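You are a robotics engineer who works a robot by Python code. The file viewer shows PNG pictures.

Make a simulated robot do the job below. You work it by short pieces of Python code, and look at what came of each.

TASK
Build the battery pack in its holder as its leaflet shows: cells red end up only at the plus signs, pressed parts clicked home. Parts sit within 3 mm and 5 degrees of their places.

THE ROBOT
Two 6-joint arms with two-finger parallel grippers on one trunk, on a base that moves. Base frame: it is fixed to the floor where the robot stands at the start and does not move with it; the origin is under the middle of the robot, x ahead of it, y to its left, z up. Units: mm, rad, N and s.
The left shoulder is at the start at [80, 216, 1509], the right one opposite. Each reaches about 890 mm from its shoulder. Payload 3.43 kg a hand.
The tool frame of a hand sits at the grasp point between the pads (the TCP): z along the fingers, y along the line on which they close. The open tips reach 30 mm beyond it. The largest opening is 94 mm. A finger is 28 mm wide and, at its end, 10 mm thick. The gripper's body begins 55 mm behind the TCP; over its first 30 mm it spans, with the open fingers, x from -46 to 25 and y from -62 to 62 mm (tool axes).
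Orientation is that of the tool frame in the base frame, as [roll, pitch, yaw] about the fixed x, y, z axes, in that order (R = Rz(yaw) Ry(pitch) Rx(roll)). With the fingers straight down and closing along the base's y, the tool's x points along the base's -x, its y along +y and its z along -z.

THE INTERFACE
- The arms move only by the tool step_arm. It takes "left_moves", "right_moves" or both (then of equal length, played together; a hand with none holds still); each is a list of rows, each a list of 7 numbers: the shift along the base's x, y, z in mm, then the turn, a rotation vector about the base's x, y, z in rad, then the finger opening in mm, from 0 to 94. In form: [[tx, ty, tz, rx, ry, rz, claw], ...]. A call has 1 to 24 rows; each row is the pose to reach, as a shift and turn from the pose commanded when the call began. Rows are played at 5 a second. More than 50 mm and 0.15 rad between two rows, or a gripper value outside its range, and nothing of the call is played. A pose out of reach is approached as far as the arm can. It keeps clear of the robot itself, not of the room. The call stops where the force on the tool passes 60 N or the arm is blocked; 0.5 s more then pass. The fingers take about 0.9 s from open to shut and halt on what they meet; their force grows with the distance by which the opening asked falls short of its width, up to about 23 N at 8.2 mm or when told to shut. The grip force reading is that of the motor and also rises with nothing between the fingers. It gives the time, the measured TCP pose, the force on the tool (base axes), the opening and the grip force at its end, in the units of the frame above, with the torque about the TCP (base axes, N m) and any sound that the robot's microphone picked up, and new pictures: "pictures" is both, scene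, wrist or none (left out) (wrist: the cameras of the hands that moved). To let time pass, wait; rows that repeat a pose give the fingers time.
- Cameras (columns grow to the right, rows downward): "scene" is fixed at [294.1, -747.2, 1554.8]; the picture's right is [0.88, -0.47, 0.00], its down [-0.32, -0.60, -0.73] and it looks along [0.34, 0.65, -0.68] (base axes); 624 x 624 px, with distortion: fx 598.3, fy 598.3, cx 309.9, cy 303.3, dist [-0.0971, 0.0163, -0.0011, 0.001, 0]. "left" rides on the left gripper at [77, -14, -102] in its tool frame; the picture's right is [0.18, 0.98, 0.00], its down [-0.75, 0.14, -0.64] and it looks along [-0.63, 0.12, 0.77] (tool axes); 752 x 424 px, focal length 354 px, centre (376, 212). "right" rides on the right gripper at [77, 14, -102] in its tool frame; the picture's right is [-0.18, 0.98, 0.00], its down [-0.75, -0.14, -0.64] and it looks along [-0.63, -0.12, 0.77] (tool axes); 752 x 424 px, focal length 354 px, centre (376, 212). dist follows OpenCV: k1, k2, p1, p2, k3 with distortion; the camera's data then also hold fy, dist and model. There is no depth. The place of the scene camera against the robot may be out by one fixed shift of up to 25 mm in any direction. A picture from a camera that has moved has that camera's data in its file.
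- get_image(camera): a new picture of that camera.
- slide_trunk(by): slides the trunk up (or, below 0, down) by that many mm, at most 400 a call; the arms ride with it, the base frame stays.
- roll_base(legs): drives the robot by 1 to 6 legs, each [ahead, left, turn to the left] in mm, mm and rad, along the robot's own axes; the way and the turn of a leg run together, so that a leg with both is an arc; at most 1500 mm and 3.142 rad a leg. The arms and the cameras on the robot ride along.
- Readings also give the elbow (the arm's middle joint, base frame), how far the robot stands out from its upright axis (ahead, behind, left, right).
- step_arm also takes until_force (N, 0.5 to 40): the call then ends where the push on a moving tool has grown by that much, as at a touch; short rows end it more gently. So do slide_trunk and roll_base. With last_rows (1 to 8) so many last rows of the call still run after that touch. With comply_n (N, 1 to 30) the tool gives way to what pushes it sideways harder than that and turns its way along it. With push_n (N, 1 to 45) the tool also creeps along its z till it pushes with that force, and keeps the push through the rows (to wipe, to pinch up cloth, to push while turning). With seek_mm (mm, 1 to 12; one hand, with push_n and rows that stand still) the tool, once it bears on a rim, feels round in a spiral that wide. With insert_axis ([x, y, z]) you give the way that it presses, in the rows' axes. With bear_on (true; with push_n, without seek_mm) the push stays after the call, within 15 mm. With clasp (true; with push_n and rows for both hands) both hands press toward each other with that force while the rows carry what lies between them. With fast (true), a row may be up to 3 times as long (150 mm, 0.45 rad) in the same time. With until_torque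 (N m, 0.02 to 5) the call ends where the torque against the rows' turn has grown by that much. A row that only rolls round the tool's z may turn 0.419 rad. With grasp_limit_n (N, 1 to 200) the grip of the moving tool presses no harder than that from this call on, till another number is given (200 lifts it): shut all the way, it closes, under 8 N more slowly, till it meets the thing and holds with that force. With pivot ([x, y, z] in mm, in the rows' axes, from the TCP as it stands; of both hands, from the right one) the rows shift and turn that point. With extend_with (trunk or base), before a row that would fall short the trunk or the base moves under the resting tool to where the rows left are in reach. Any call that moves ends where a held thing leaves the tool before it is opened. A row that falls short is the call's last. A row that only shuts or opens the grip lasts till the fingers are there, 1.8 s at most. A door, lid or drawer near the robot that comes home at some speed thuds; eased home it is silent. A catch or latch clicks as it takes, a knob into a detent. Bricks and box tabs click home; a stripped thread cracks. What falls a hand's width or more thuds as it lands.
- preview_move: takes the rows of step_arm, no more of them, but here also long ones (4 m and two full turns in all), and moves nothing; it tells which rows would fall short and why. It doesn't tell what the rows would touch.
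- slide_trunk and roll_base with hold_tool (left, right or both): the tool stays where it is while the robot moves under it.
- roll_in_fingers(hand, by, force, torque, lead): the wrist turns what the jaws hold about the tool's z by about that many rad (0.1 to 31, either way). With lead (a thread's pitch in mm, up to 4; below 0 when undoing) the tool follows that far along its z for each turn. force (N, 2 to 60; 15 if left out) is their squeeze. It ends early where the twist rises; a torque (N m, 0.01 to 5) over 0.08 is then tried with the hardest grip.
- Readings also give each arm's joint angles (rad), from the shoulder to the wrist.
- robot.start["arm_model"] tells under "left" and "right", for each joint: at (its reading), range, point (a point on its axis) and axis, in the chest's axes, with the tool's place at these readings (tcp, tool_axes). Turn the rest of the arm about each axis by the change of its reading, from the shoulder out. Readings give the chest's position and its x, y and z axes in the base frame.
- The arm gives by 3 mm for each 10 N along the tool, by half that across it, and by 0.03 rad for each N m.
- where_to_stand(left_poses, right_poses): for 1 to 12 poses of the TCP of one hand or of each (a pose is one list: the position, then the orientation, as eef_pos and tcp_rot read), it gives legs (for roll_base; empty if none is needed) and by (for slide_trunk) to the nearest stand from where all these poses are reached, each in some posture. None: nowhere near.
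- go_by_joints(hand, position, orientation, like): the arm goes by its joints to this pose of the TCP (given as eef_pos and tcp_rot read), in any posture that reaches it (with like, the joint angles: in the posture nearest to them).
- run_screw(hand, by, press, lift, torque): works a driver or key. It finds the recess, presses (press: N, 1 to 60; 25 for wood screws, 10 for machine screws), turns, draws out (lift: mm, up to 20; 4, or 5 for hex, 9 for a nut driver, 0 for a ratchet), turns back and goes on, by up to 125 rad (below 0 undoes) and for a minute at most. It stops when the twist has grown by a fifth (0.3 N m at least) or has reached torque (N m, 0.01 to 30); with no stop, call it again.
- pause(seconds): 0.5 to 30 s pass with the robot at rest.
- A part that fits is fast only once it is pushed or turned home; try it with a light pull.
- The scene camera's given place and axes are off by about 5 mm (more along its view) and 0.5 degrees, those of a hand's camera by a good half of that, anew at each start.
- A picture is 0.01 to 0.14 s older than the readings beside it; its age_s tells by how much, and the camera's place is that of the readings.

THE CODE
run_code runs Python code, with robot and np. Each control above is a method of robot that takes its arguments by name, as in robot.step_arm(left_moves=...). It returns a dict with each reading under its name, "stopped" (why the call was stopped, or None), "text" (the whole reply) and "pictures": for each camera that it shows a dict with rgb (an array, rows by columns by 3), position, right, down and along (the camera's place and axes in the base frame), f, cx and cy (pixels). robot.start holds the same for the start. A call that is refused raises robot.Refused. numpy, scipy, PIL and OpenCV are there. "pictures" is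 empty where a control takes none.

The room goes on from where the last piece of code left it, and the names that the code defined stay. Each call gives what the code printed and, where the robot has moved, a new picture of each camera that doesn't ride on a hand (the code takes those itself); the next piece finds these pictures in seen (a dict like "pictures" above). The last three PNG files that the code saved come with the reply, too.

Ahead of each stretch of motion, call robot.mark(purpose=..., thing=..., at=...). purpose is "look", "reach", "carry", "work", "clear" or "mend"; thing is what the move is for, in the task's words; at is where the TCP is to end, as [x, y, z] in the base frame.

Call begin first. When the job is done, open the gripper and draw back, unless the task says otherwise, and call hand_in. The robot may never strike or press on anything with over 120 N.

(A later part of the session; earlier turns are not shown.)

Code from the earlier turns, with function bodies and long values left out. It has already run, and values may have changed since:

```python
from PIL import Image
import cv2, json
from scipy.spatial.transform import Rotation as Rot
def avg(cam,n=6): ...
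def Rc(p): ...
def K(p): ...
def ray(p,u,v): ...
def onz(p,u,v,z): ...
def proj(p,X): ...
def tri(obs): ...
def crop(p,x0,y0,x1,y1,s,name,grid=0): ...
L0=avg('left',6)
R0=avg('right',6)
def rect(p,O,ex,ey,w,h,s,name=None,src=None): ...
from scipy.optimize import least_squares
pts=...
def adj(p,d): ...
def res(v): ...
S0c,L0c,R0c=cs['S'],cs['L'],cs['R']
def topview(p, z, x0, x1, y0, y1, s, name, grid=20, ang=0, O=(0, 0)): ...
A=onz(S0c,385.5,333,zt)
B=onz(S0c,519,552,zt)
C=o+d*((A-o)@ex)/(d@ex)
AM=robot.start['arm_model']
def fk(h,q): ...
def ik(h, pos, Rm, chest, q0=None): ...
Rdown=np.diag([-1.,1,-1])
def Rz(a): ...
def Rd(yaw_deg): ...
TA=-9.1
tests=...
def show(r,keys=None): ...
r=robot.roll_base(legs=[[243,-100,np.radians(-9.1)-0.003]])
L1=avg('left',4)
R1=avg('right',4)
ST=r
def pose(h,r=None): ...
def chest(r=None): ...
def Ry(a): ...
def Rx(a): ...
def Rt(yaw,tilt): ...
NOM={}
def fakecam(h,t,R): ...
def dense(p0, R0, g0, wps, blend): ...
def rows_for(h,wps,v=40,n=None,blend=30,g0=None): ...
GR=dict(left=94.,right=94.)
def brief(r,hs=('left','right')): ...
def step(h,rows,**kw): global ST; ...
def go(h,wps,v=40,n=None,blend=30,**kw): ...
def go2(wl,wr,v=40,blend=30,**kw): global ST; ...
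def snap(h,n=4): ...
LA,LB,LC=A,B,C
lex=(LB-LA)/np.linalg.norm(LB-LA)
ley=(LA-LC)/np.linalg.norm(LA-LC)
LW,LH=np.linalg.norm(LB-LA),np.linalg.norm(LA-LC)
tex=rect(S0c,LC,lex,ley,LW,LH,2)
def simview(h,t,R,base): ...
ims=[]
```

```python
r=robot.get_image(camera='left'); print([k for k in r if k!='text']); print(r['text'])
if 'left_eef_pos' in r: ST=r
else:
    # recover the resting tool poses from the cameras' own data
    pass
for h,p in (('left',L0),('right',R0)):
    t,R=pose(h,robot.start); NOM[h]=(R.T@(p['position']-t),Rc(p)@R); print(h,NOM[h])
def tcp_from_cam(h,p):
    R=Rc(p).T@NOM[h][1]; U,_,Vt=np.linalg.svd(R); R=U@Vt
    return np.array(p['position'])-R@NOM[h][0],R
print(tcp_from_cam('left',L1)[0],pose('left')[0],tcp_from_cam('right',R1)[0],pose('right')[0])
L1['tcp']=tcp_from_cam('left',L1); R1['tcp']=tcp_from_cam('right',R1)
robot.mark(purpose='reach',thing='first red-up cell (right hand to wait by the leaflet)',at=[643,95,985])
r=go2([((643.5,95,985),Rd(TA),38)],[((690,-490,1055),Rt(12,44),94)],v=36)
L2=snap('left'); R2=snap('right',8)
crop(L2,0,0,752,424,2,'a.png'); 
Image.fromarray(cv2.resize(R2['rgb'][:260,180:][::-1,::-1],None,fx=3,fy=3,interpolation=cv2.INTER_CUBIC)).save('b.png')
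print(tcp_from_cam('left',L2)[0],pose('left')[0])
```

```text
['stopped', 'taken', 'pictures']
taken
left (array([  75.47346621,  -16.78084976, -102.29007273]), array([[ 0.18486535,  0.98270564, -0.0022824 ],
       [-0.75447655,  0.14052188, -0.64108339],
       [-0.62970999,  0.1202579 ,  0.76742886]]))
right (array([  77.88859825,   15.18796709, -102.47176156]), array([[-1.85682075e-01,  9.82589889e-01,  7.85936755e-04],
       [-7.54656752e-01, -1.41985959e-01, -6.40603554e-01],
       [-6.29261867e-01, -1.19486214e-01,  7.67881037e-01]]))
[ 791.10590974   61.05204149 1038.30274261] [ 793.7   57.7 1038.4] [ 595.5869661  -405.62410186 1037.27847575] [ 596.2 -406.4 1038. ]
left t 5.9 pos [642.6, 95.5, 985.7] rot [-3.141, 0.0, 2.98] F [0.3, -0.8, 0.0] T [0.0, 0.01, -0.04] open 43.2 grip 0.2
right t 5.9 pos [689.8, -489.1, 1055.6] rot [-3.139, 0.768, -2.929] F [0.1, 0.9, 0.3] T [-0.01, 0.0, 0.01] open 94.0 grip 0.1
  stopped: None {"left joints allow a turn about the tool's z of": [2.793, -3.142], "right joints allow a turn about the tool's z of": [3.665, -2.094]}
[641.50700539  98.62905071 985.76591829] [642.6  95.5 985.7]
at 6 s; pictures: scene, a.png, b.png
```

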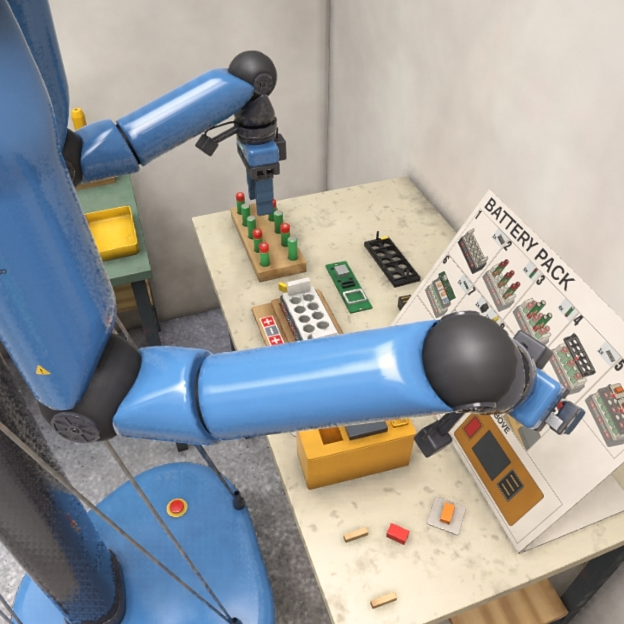

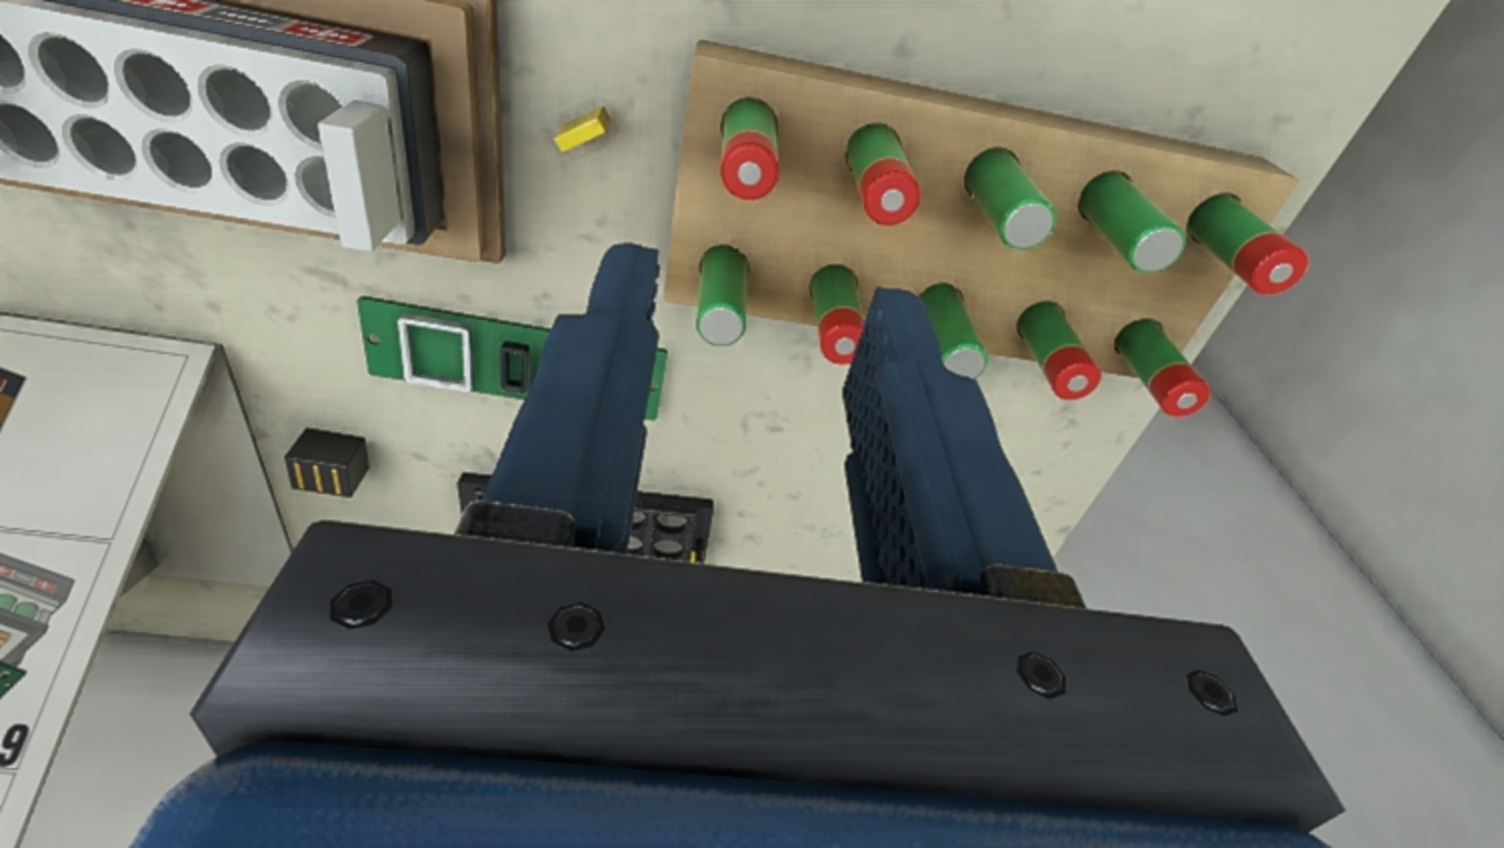

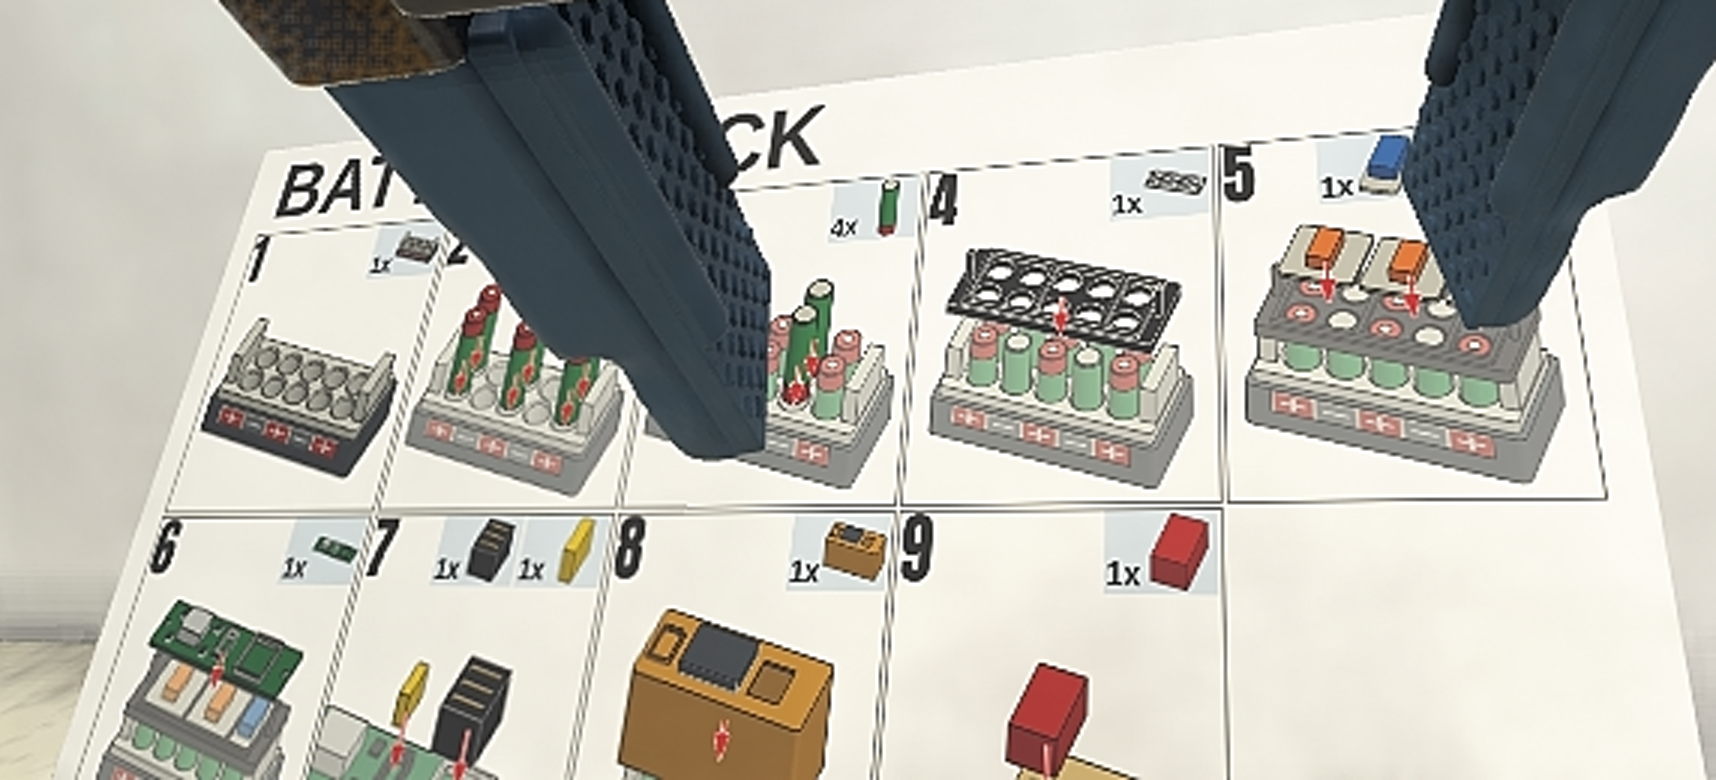

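```python
NOM={'left':(np.array([77,-14,-102.]),NOM['left'][1]),'right':(np.array([77,14,-102.]),NOM['right'][1])}
for i in range(3):
    p=robot.get_image(camera='left')['pictures']['left']; print(p['position'],p['along'],p['age_s'])
print(L2['position'],L2['along'])
r=robot.pause(seconds=0.5); ST=r; brief(r); print(r['chest position'],r['robot x, y, heading'],r['left_joint angles'])
for h in ('left','right'):
    p=robot.get_image(camera=h)['pictures'][h]; t,R=pose(h); print(p['position'],R.T@(p['position']-t),Rc(p)@R)
Image.fromarray(cv2.resize(R2['rgb'][85:215,215:460][::-1,::-1],None,fx=6,fy=6,interpolation=cv2.INTER_CUBIC)).save('b.png')
crop(L2,0,0,330,150,5,'a.png',20)
Image.fromarray(cv2.resize(R2['rgb'][0:100,500:752][::-1,::-1],None,fx=6,fy=6,interpolation=cv2.INTER_CUBIC)).save('c.png')
```

```text
[ 564.1   94.4 1087.9] [ 0.6425  0.016  -0.7661] 0.112
[ 564.1   94.4 1087.9] [ 0.6425  0.016  -0.7661] 0.112
[ 564.1   94.4 1087.9] [ 0.6425  0.016  -0.7661] 0.112
[ 564.1   94.4 1087.9] [ 0.6425  0.016  -0.7661]
left t 6.4 pos [642.7, 95.6, 985.7] rot [-3.141, 0.0, 2.98] F [-0.4, 0.5, 0.7] T [0.04, -0.03, -0.01] open 37.8 grip 0.1
right t 6.4 pos [689.9, -489.0, 1055.7] rot [-3.139, 0.768, -2.929] F [-0.4, 0.1, 0.7] T [0.01, -0.03, -0.02] open 94.0 grip 0.2
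  stopped: None {'left_mean force': [0.11, -0.28, -0.14], 'right_mean force': [-0.25, -0.17, 0.27]}
[235.4, -117.6, 1508.9] [235.8, -121.0, -0.165] [0.22, -0.164, 0.0, 1.995, 0.002, -1.829, -0.211]
[ 564.2   94.5 1087.8] [  77.30034563  -13.77606677 -102.09185349] [[ 1.85417658e-01  9.82669978e-01 -3.82382923e-04]
 [-7.52734288e-01  1.41778748e-01 -6.42784139e-01]
 [-6.31555453e-01  1.19617595e-01  7.66029243e-01]]
[ 562.6 -500.6 1076.2] [  77.02485689   15.25398832 -102.93001147] [[-0.1848786   0.98275481  0.00167116]
 [-0.75353066 -0.14076876 -0.64223802]
 [-0.63084134 -0.12001273  0.76653517]]
at 6 s; pictures: scene, b.png, a.png, c.png
```

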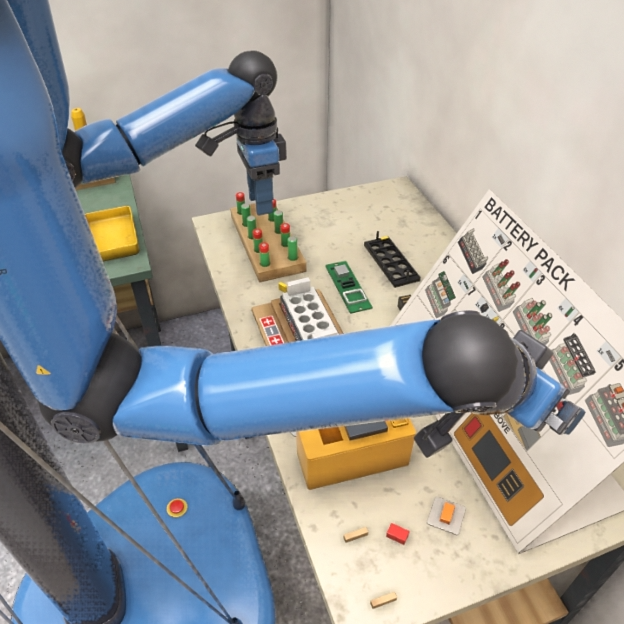

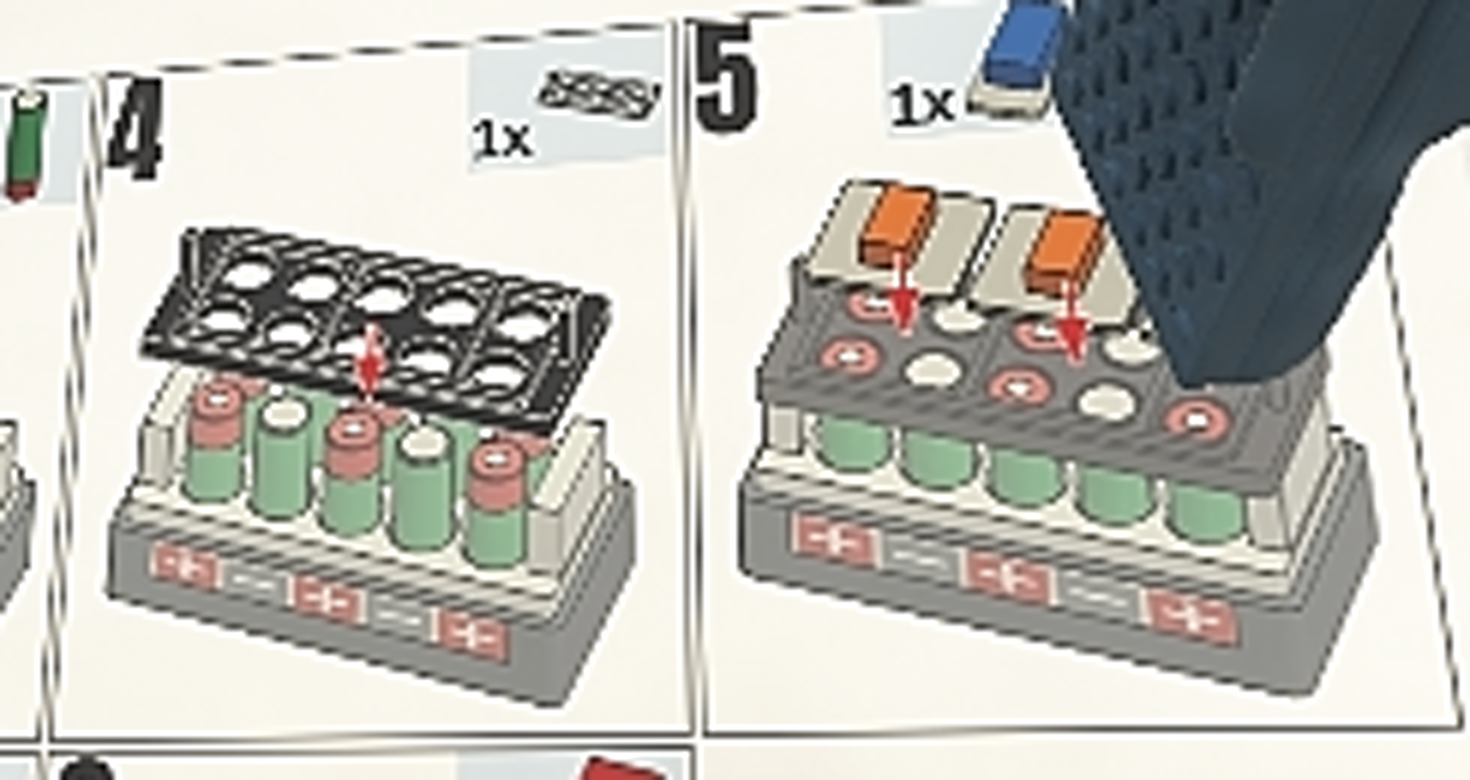

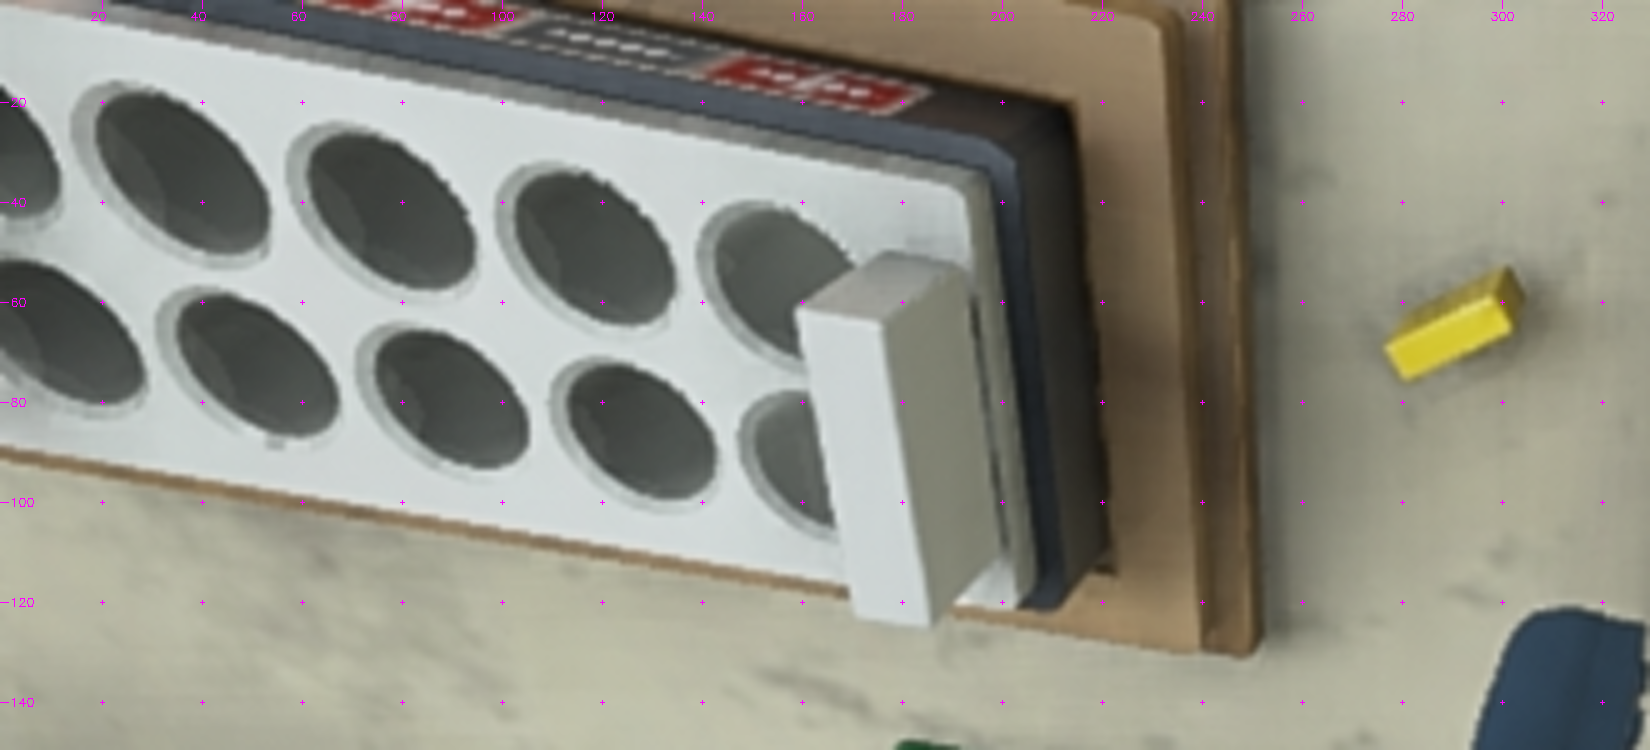

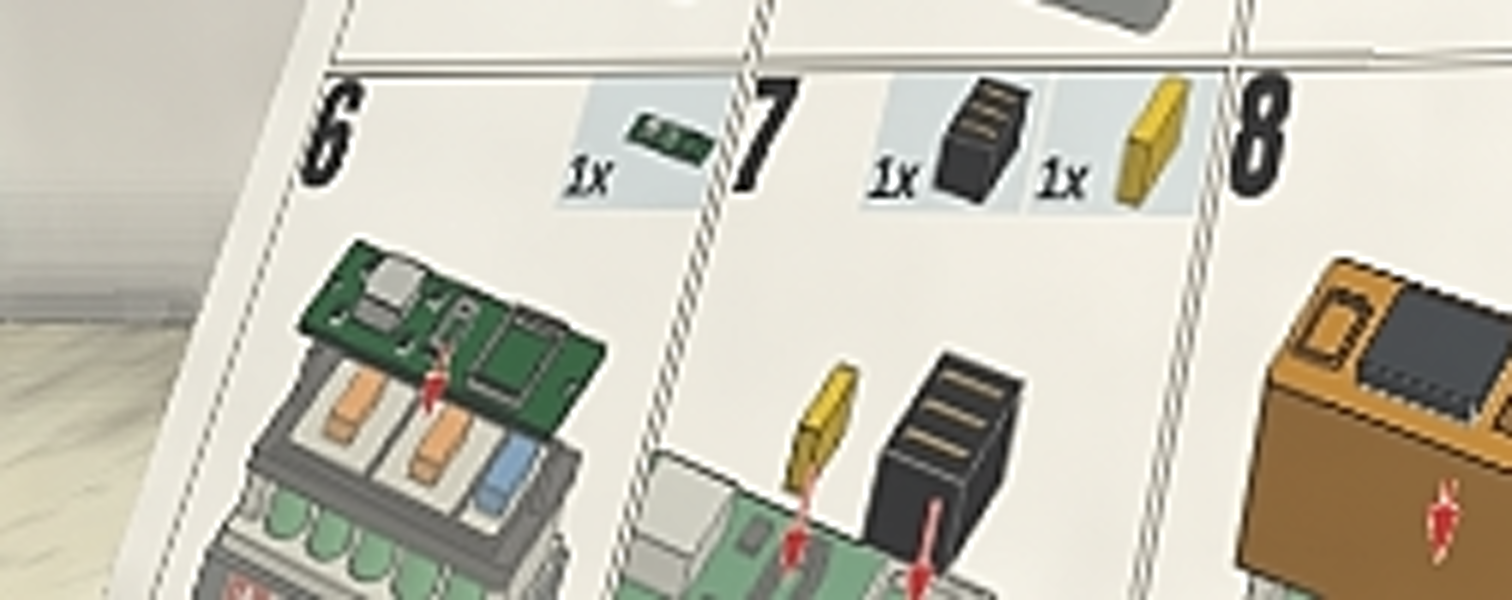

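```python
a=crop(L1,220,100,300,220,8,'t.png',10); b=crop(L1,460,140,540,260,8,'t.png',10)
Image.fromarray(np.hstack([a,b])).save('a.png')
a=crop(L2,270,110,350,230,8,'t.png',10); b=crop(L2,410,130,490,250,8,'t.png',10)
Image.fromarray(np.hstack([a,b])).save('b.png')
import os; os.remove('t.png')
def toolcam(h,d=None):
    c=fakecam(h,np.zeros(3),np.eye(3)); return c if d is None else adj(c,d)
for o in (94,37.8):
    print(o,proj(toolcam('left'),[(14,-o/2,30),(-14,-o/2,30),(14,o/2,30),(-14,o/2,30)]).round(1))
```

```text
94 [[261.3 104.2]
 [262.6 164.8]
 [490.6 143.9]
 [467.4 196.2]]
37.8 [[333.7 116.7]
 [326.8 174.7]
 [425.8 132.7]
 [409.1 187.3]]
at 6 s; pictures: a.png, b.png
```

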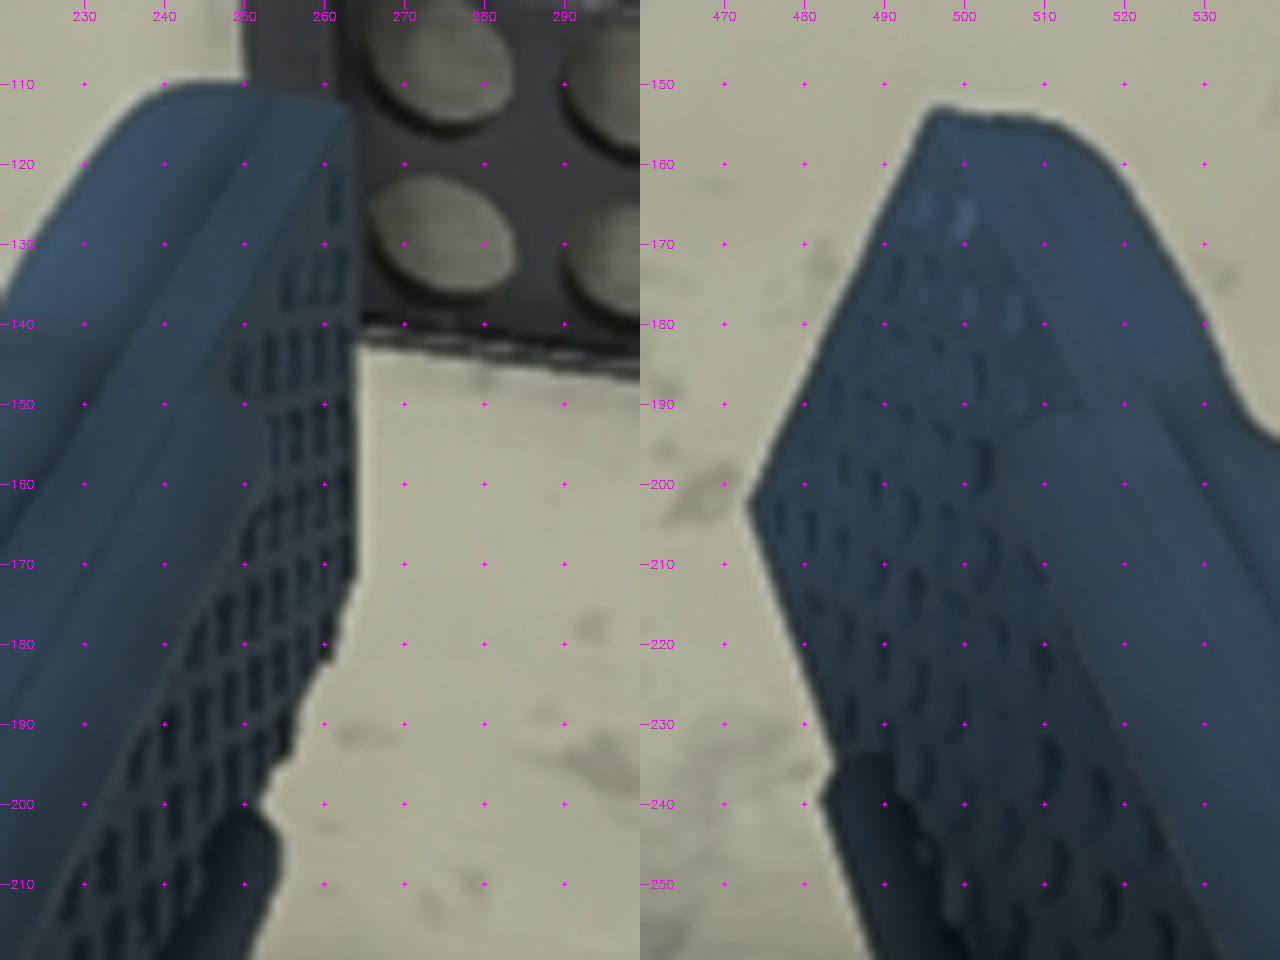

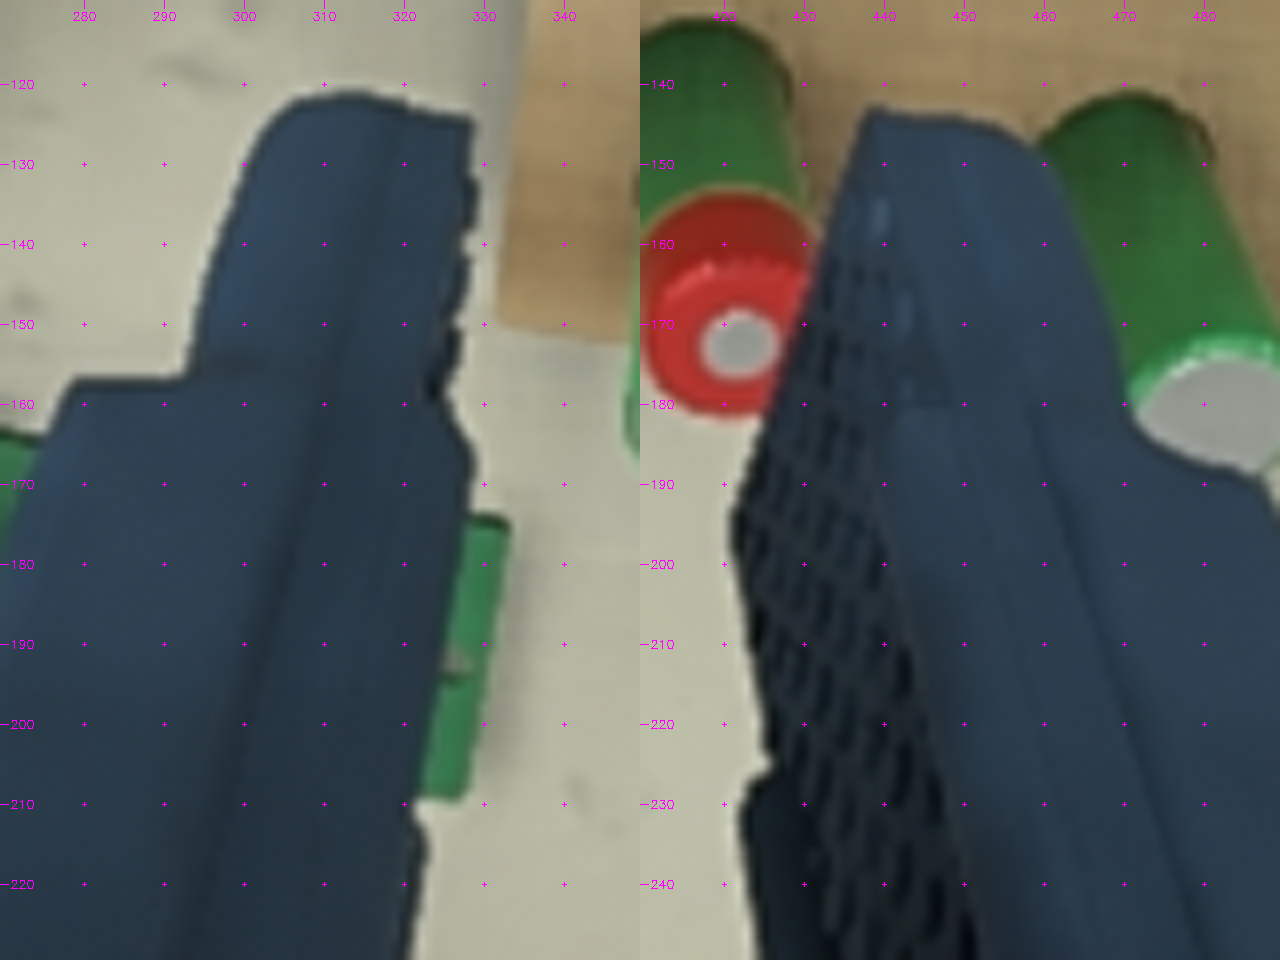

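```python
L3=snap('left')
from scipy import ndimage as ndi
def blob(p,u,v,rad=14,tol=28):
    # centroid of the evenly coloured patch around (u,v)
    im=p['rgbf']; x0,y0=max(int(u-rad),0),max(int(v-rad),0); w=im[y0:int(v+rad)+1,x0:int(u+rad)+1]
    w=cv2.resize(w,None,fx=4,fy=4,interpolation=cv2.INTER_CUBIC); cu,cv=int((u-x0+.5)*4),int((v-y0+.5)*4)
    c=w[cv-2:cv+3,cu-2:cu+3].reshape(-1,3).mean(0); m=np.linalg.norm(w-c,axis=2)<tol
    lab,_=ndi.label(m); m=ndi.binary_fill_holes(lab==lab[cv,cu]); ys,xs=np.nonzero(m)
    return np.array([(xs.mean()+.5)/4-.5+x0,(ys.mean()+.5)/4-.5+y0]),m.sum()/16
tops2={'n1':(374,86),'n2':(445,100),'n3':(514,113),'n4':(579,124),'n5':(640,135.5),'f1':(360,163),'f4':(538,191),'f5':(593,200)}
for n,uv in tops2.items():
    c,a=blob(L3,*uv,tol=50); tops2[n]=c; print(n,c.round(2),a,onz(L3,*c,871.6).round(1))
for n in ['n1','n3','n4','n5','f3','f4','f5']:
    c,a=blob(L0,*pts[n]['L'],tol=50); print(n,c.round(2),pts[n]['L']); pts[n]['L']=tuple(c)
topview(L3,846.5,590,700,-160,10,8,'a.png',10)
topview(L3,871.6,610,760,60,310,6,'b.png',10)
crop(R1,620,0,752,60,8,'c.png',10)
```

```text
n1 [374.15  86.25] 92.75 [644.8  95.4 871.6]
n2 [445.76  99.8 ] 87.5625 [652.2 140.6 871.6]
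n3 [513.91 112.26] 414.75 [659.4 185.8 871.6]
n4 [578.78 124.47] 392.875 [666.8 231.  871.6]
n5 [640.59 136.28] 70.5 [674.3 276.1 871.6]
f1 [359.45 166.61] 578.25 [703.2  86.  871.6]
f4 [538.47 191.63] 49.875 [722.2 222.  871.6]
f5 [593.27 200.31] 46.1875 [729.5 267.2 871.6]
n1 [160.98 163.81] (160.75, 163.75)
n3 [265.21 191.83] (265.5, 191.5)
n4 [312.48 204.67] (313, 204)
n5 [357.92 216.81] (357.75, 216.5)
f3 [257.38 236.95] (257.25, 232.25)
f4 [300.66 243.24] (300.75, 242.75)
f5 [341.95 253.22] (342, 252.75)
at 6 s; pictures: a.png, b.png, c.png
```

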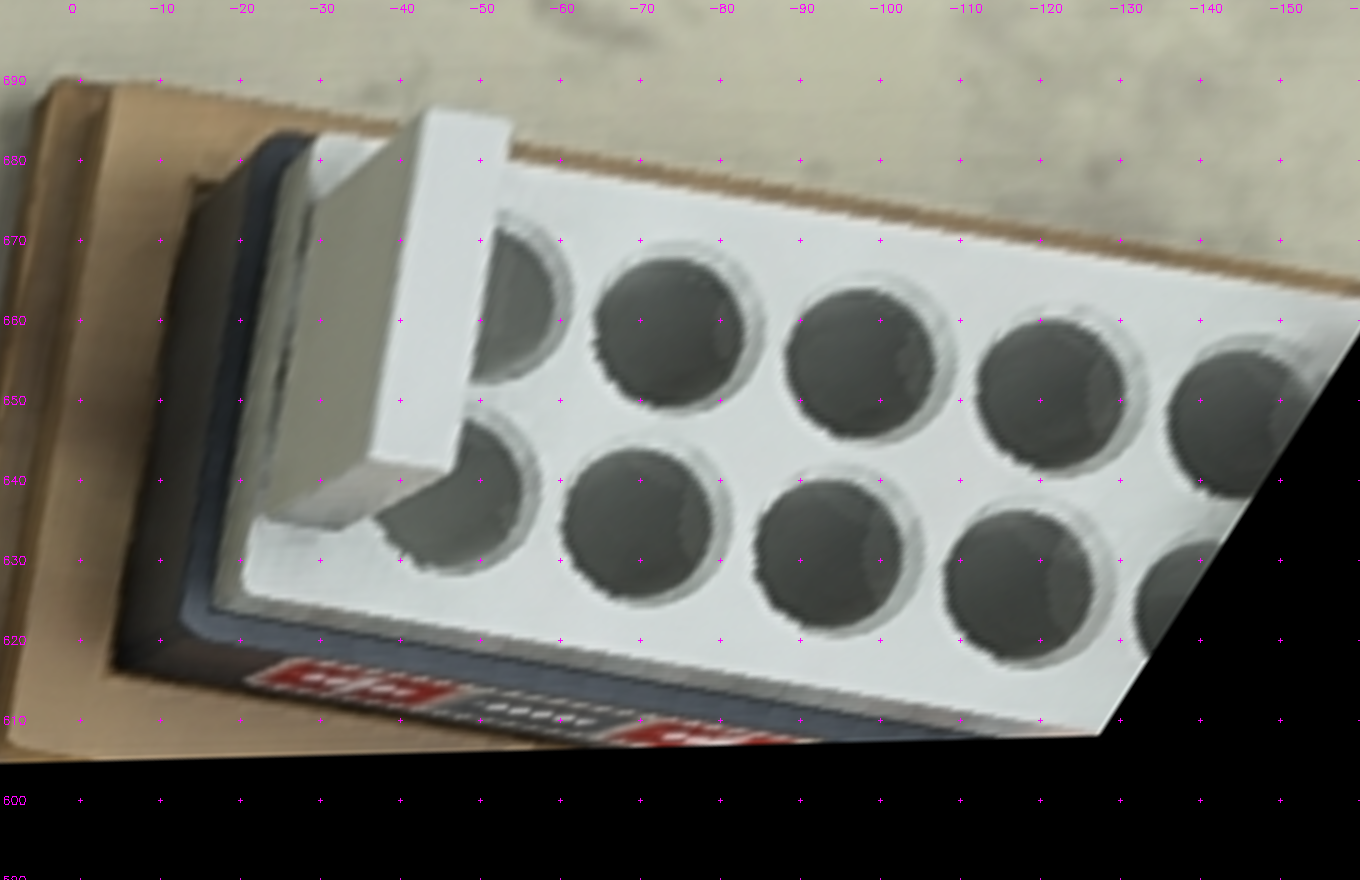

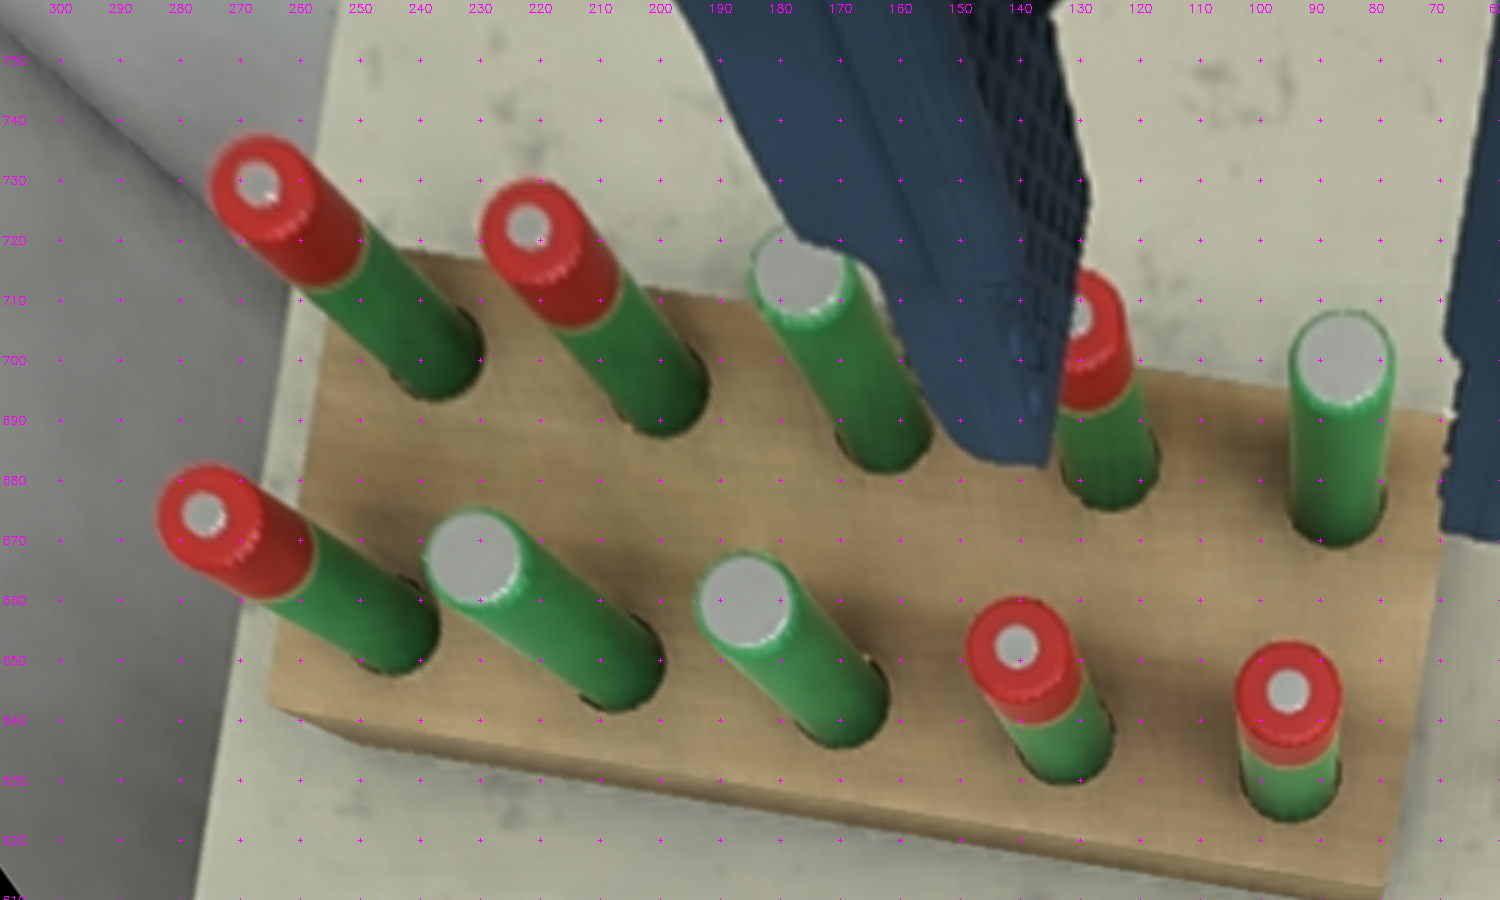

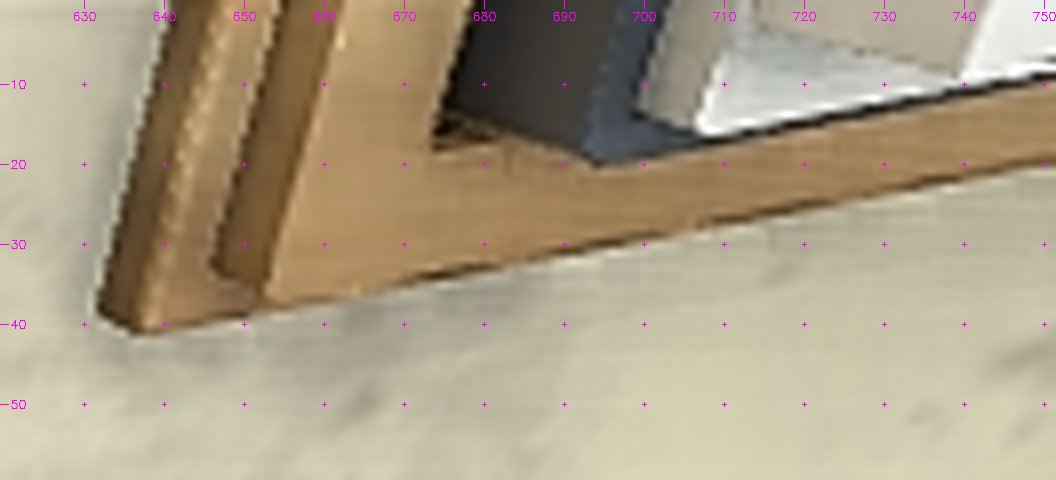

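```python
pts['f3']['L']=(257.25,232.5)
# nominal mounts, exact form
def nomR(sg):
    c,s=np.cos(np.radians(40)),np.sin(np.radians(40)); 
    al=np.array([-0.6305,0.1195*sg,0.767]); al/=np.linalg.norm(al)
    rt=np.array([0.1855*sg,0.9826,0]); rt-=al*(rt@al); rt/=np.linalg.norm(rt)
    return np.array([rt,np.cross(al,rt),al])
NOM={'left':(np.array([77,-14,-102.]),nomR(1)),'right':(np.array([77,14,-102.]),nomR(-1))}
print(NOM)
fobs=[(94,1,-1,(263.3,112.7)),(94,-1,-1,(264,171.5)),(94,1,1,(495.7,152.7)),(94,-1,1,(473,202.5)),(43.2,1,-1,(328.7,124.3)),(43.2,1,1,(437.8,142.6)),(43.2,-1,1,(420.7,196))]
def fres(v):
    c=toolcam('left',v[:6]); r=[]
    for o,sx,sy,uv in fobs: r+=list((proj(c,[sx*v[6],sy*(o/2+v[8]),v[7]])[0]-uv)/0.6)
    return np.r_[r,v[:3]/2,v[3:6]/0.004,(v[6]-13.7)/.5,(v[7]-29.7)/.5,v[8]/.7]
s=least_squares(fres,np.r_[np.zeros(6),14,30,0]); print(s.x.round(4),s.cost,toolcam('left',s.x[:6])['position'])
CAL={'left':s.x[:6].copy(),'right':np.zeros(6)}
def cal(p,w=0.6):
    # calibrated camera: blend of the TCP reading and the camera's own reading
    h=p['hand']; t1,R1_=p['tcp']; t2,R2_=tcp_from_cam(h,p)
    R=Rot.from_matrix([R1_,R2_]).mean().as_matrix()
    cpos=w*(t1+R@NOM[h][0])+(1-w)*np.array(p['position'])
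    c=adj(fakecam(h,cpos-R@NOM[h][0],R),CAL[h]); q=dict(p); q.update(c); q['tcpb']=(cpos-R@NOM[h][0],R); return q
L3c=cal(L3); print(L3c['tcpb'][0],L3c['position'])
for n in ['n1','n2','n3','n4','n5','f4','f5']: print(n,onz(L3c,*tops2[n],870.7).round(1))
for n in ['n1','n3','n4','n5','f4','f5']: print(n,tri([(L3c,*tops2[n]),(cal(L0),*pts[n]['L'])]))
```

```text
{'left': (array([  77.,  -14., -102.]), array([[ 1.85799962e-01,  9.82587527e-01, -3.55062805e-04],
       [-7.53649570e-01,  1.42277626e-01, -6.41692608e-01],
       [-6.30468635e-01,  1.19494055e-01,  7.66961845e-01]])), 'right': (array([  77.,   14., -102.]), array([[-1.85799962e-01,  9.82587527e-01,  3.55062805e-04],
       [-7.53649570e-01, -1.42277626e-01, -6.41692608e-01],
       [-6.30468635e-01, -1.19494055e-01,  7.66961845e-01]]))}
[-1.32670e+00 -2.82260e+00 -1.66600e-01 -2.20000e-03  7.00000e-04
 -1.40000e-03  1.37064e+01  2.95948e+01  8.35700e-01] 4.489539317967697 [  78.98576407  -15.72511769 -100.31603793]
[642.62554982  95.70487156 985.75945263] [ 562.07505064   92.95904185 1086.02617303]
n1 [641.6  93.7 870.7]
n2 [649.1 138.8 870.7]
n3 [656.2 183.7 870.7]
n4 [663.7 228.6 870.7]
n5 [671.2 273.5 870.7]
f4 [718.7 219.5 870.7]
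f5 [725.9 264.4 870.7]
n1 (array([642.05088739,  93.60860991, 868.8557671 ]), [array([-0.2, -0.4]), array([0.2, 0.3])])
n3 (array([656.80059199, 184.29859879, 868.88047952]), [array([-0.1, -0.4]), array([0.1, 0.3])])
n4 (array([664.11494114, 229.37134001, 869.13441299]), [array([-0.1, -0.4]), array([0.1, 0.3])])
n5 (array([672.1329083 , 275.26393329, 868.32316799]), [array([-0.1, -0.3]), array([0. , 0.2])])
f4 (array([719.84858322, 220.53650204, 868.65526658]), [array([-0.1, -0.3]), array([0. , 0.2])])
f5 (array([727.24832821, 265.87577661, 868.55875165]), [array([-0.1, -0.3]), array([0. , 0.2])])
at 6 s; pictures: none, as the robot has not moved
```

```python
CMD={}   # best estimate of the commanded tool pose
CMD['left']=(np.array([642.8,95.5,985.6]),Rd(TA))
CMD['right']=(np.array([689.9,-489.3,1055.5]),Rt(12,44))
def rows_for(h,wps,v=40,n=None,blend=30,g0=None):
    p0,R0=CMD[h]; g0=GR[h] if g0 is None else g0
    D=dense(p0,R0,g0,wps,blend); d=np.diff(D,axis=0)
    seg=np.maximum(np.maximum(np.linalg.norm(d[:,:3],axis=1),np.linalg.norm(d[:,3:6],axis=1)),1e-6+np.abs(d[:,6])*.05)
    s=np.r_[0,np.cumsum(seg)]; Ltot=s[-1]
    def prof(n):
        w=np.ones(n)
        if n>=2: w[0]=.6; w[-1]=.45
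        if n>=5: w[0]=.45;w[1]=.85; w[-1]=.3; w[-2]=.7
        return w/w.sum()
    if n is None:
        n=1
        while prof(n).max()*Ltot>v: n+=1
    u=np.cumsum(prof(n))*Ltot
    rows=np.stack([np.interp(u,s,D[:,k]) for k in range(7)],1); rows[:,3:6]/=300
    rows[:,6]=np.clip(rows[:,6],0,94)
    return rows
def upd(h,rows,r,resync=False):
    p,R=CMD[h]; CMD[h]=(p+rows[-1,:3],Rot.from_rotvec(rows[-1,3:6]).as_matrix()@R); GR[h]=float(rows[-1,6])
    t,Rm=pose(h,r)
    print('   meas-cmd',(t-CMD[h][0]).round(1),(Rot.from_matrix(Rm@CMD[h][1].T).as_rotvec()).round(4))
    if r['stopped'] or resync: CMD[h]=(t,Rm)
def brief(r,hs=('left','right')):
    for h in hs:
        print(h,'t',r['time_s'],'pos',r[h+'_eef_pos'],'rot',r[h+'_tcp_rot'],'F',r[h+'_ft_force'],'T',r[h+'_ft_torque'],'open',r[h+'_opening'],'grip',r[h+'_gripper_force'])
    ex={k:v for k,v in r.items() if k not in robot.start and 'joints allow' not in k}
    if r['stopped'] or ex: print('  stopped:',r['stopped'],ex)
    ls=[l for l in r['text'].split('\n') if l.split(':')[0] not in r]
    if ls: print('  ',ls)
def step(h,rows,resync=False,**kw):
    global ST
    rows=np.array(rows,float)
    r=robot.step_arm(**{h+'_moves':rows.tolist()},**kw); ST=r; brief(r,(h,)); upd(h,rows,r,resync); return r
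def go2(wl,wr,v=40,blend=30,**kw):
    global ST
    n=max(len(rows_for('left',wl,v,None,blend)),len(rows_for('right',wr,v,None,blend)))
    a=rows_for('left',wl,v,n,blend); b=rows_for('right',wr,v,n,blend)
    r=robot.step_arm(left_moves=a.tolist(),right_moves=b.tolist(),**kw); ST=r; brief(r); upd('left',a,r); upd('right',b,r); return r
def grip(h,o,**kw): return step(h,[[0,0,0,0,0,0,o]],**kw)
robot.mark(purpose='reach',thing='first red-up cell',at=[642.2,93.7,887.5])
go('left',[((642.2,93.7,930),None,31),((642.2,93.7,887.5),None,31)],v=28)
L4=snap('left'); crop(L4,0,0,752,424,2,'a.png'); L4c=cal(L4); print(L4c['tcpb'][0])
crop(L4,290,60,480,240,6,'b.png',10)
```

```text
left t 7.9 pos [639.9, 93.4, 886.7] rot [3.141, -0.001, 2.981] F [-0.3, -0.1, 1.0] T [-0.02, -0.01, 0.0] open 31.0 grip 0.0
   meas-cmd [-2.3 -0.3 -0.8] [ 0.0007  0.0009 -0.0018]
[639.992739    92.80346138 886.90387854]
at 8 s; pictures: scene, a.png, b.png
```

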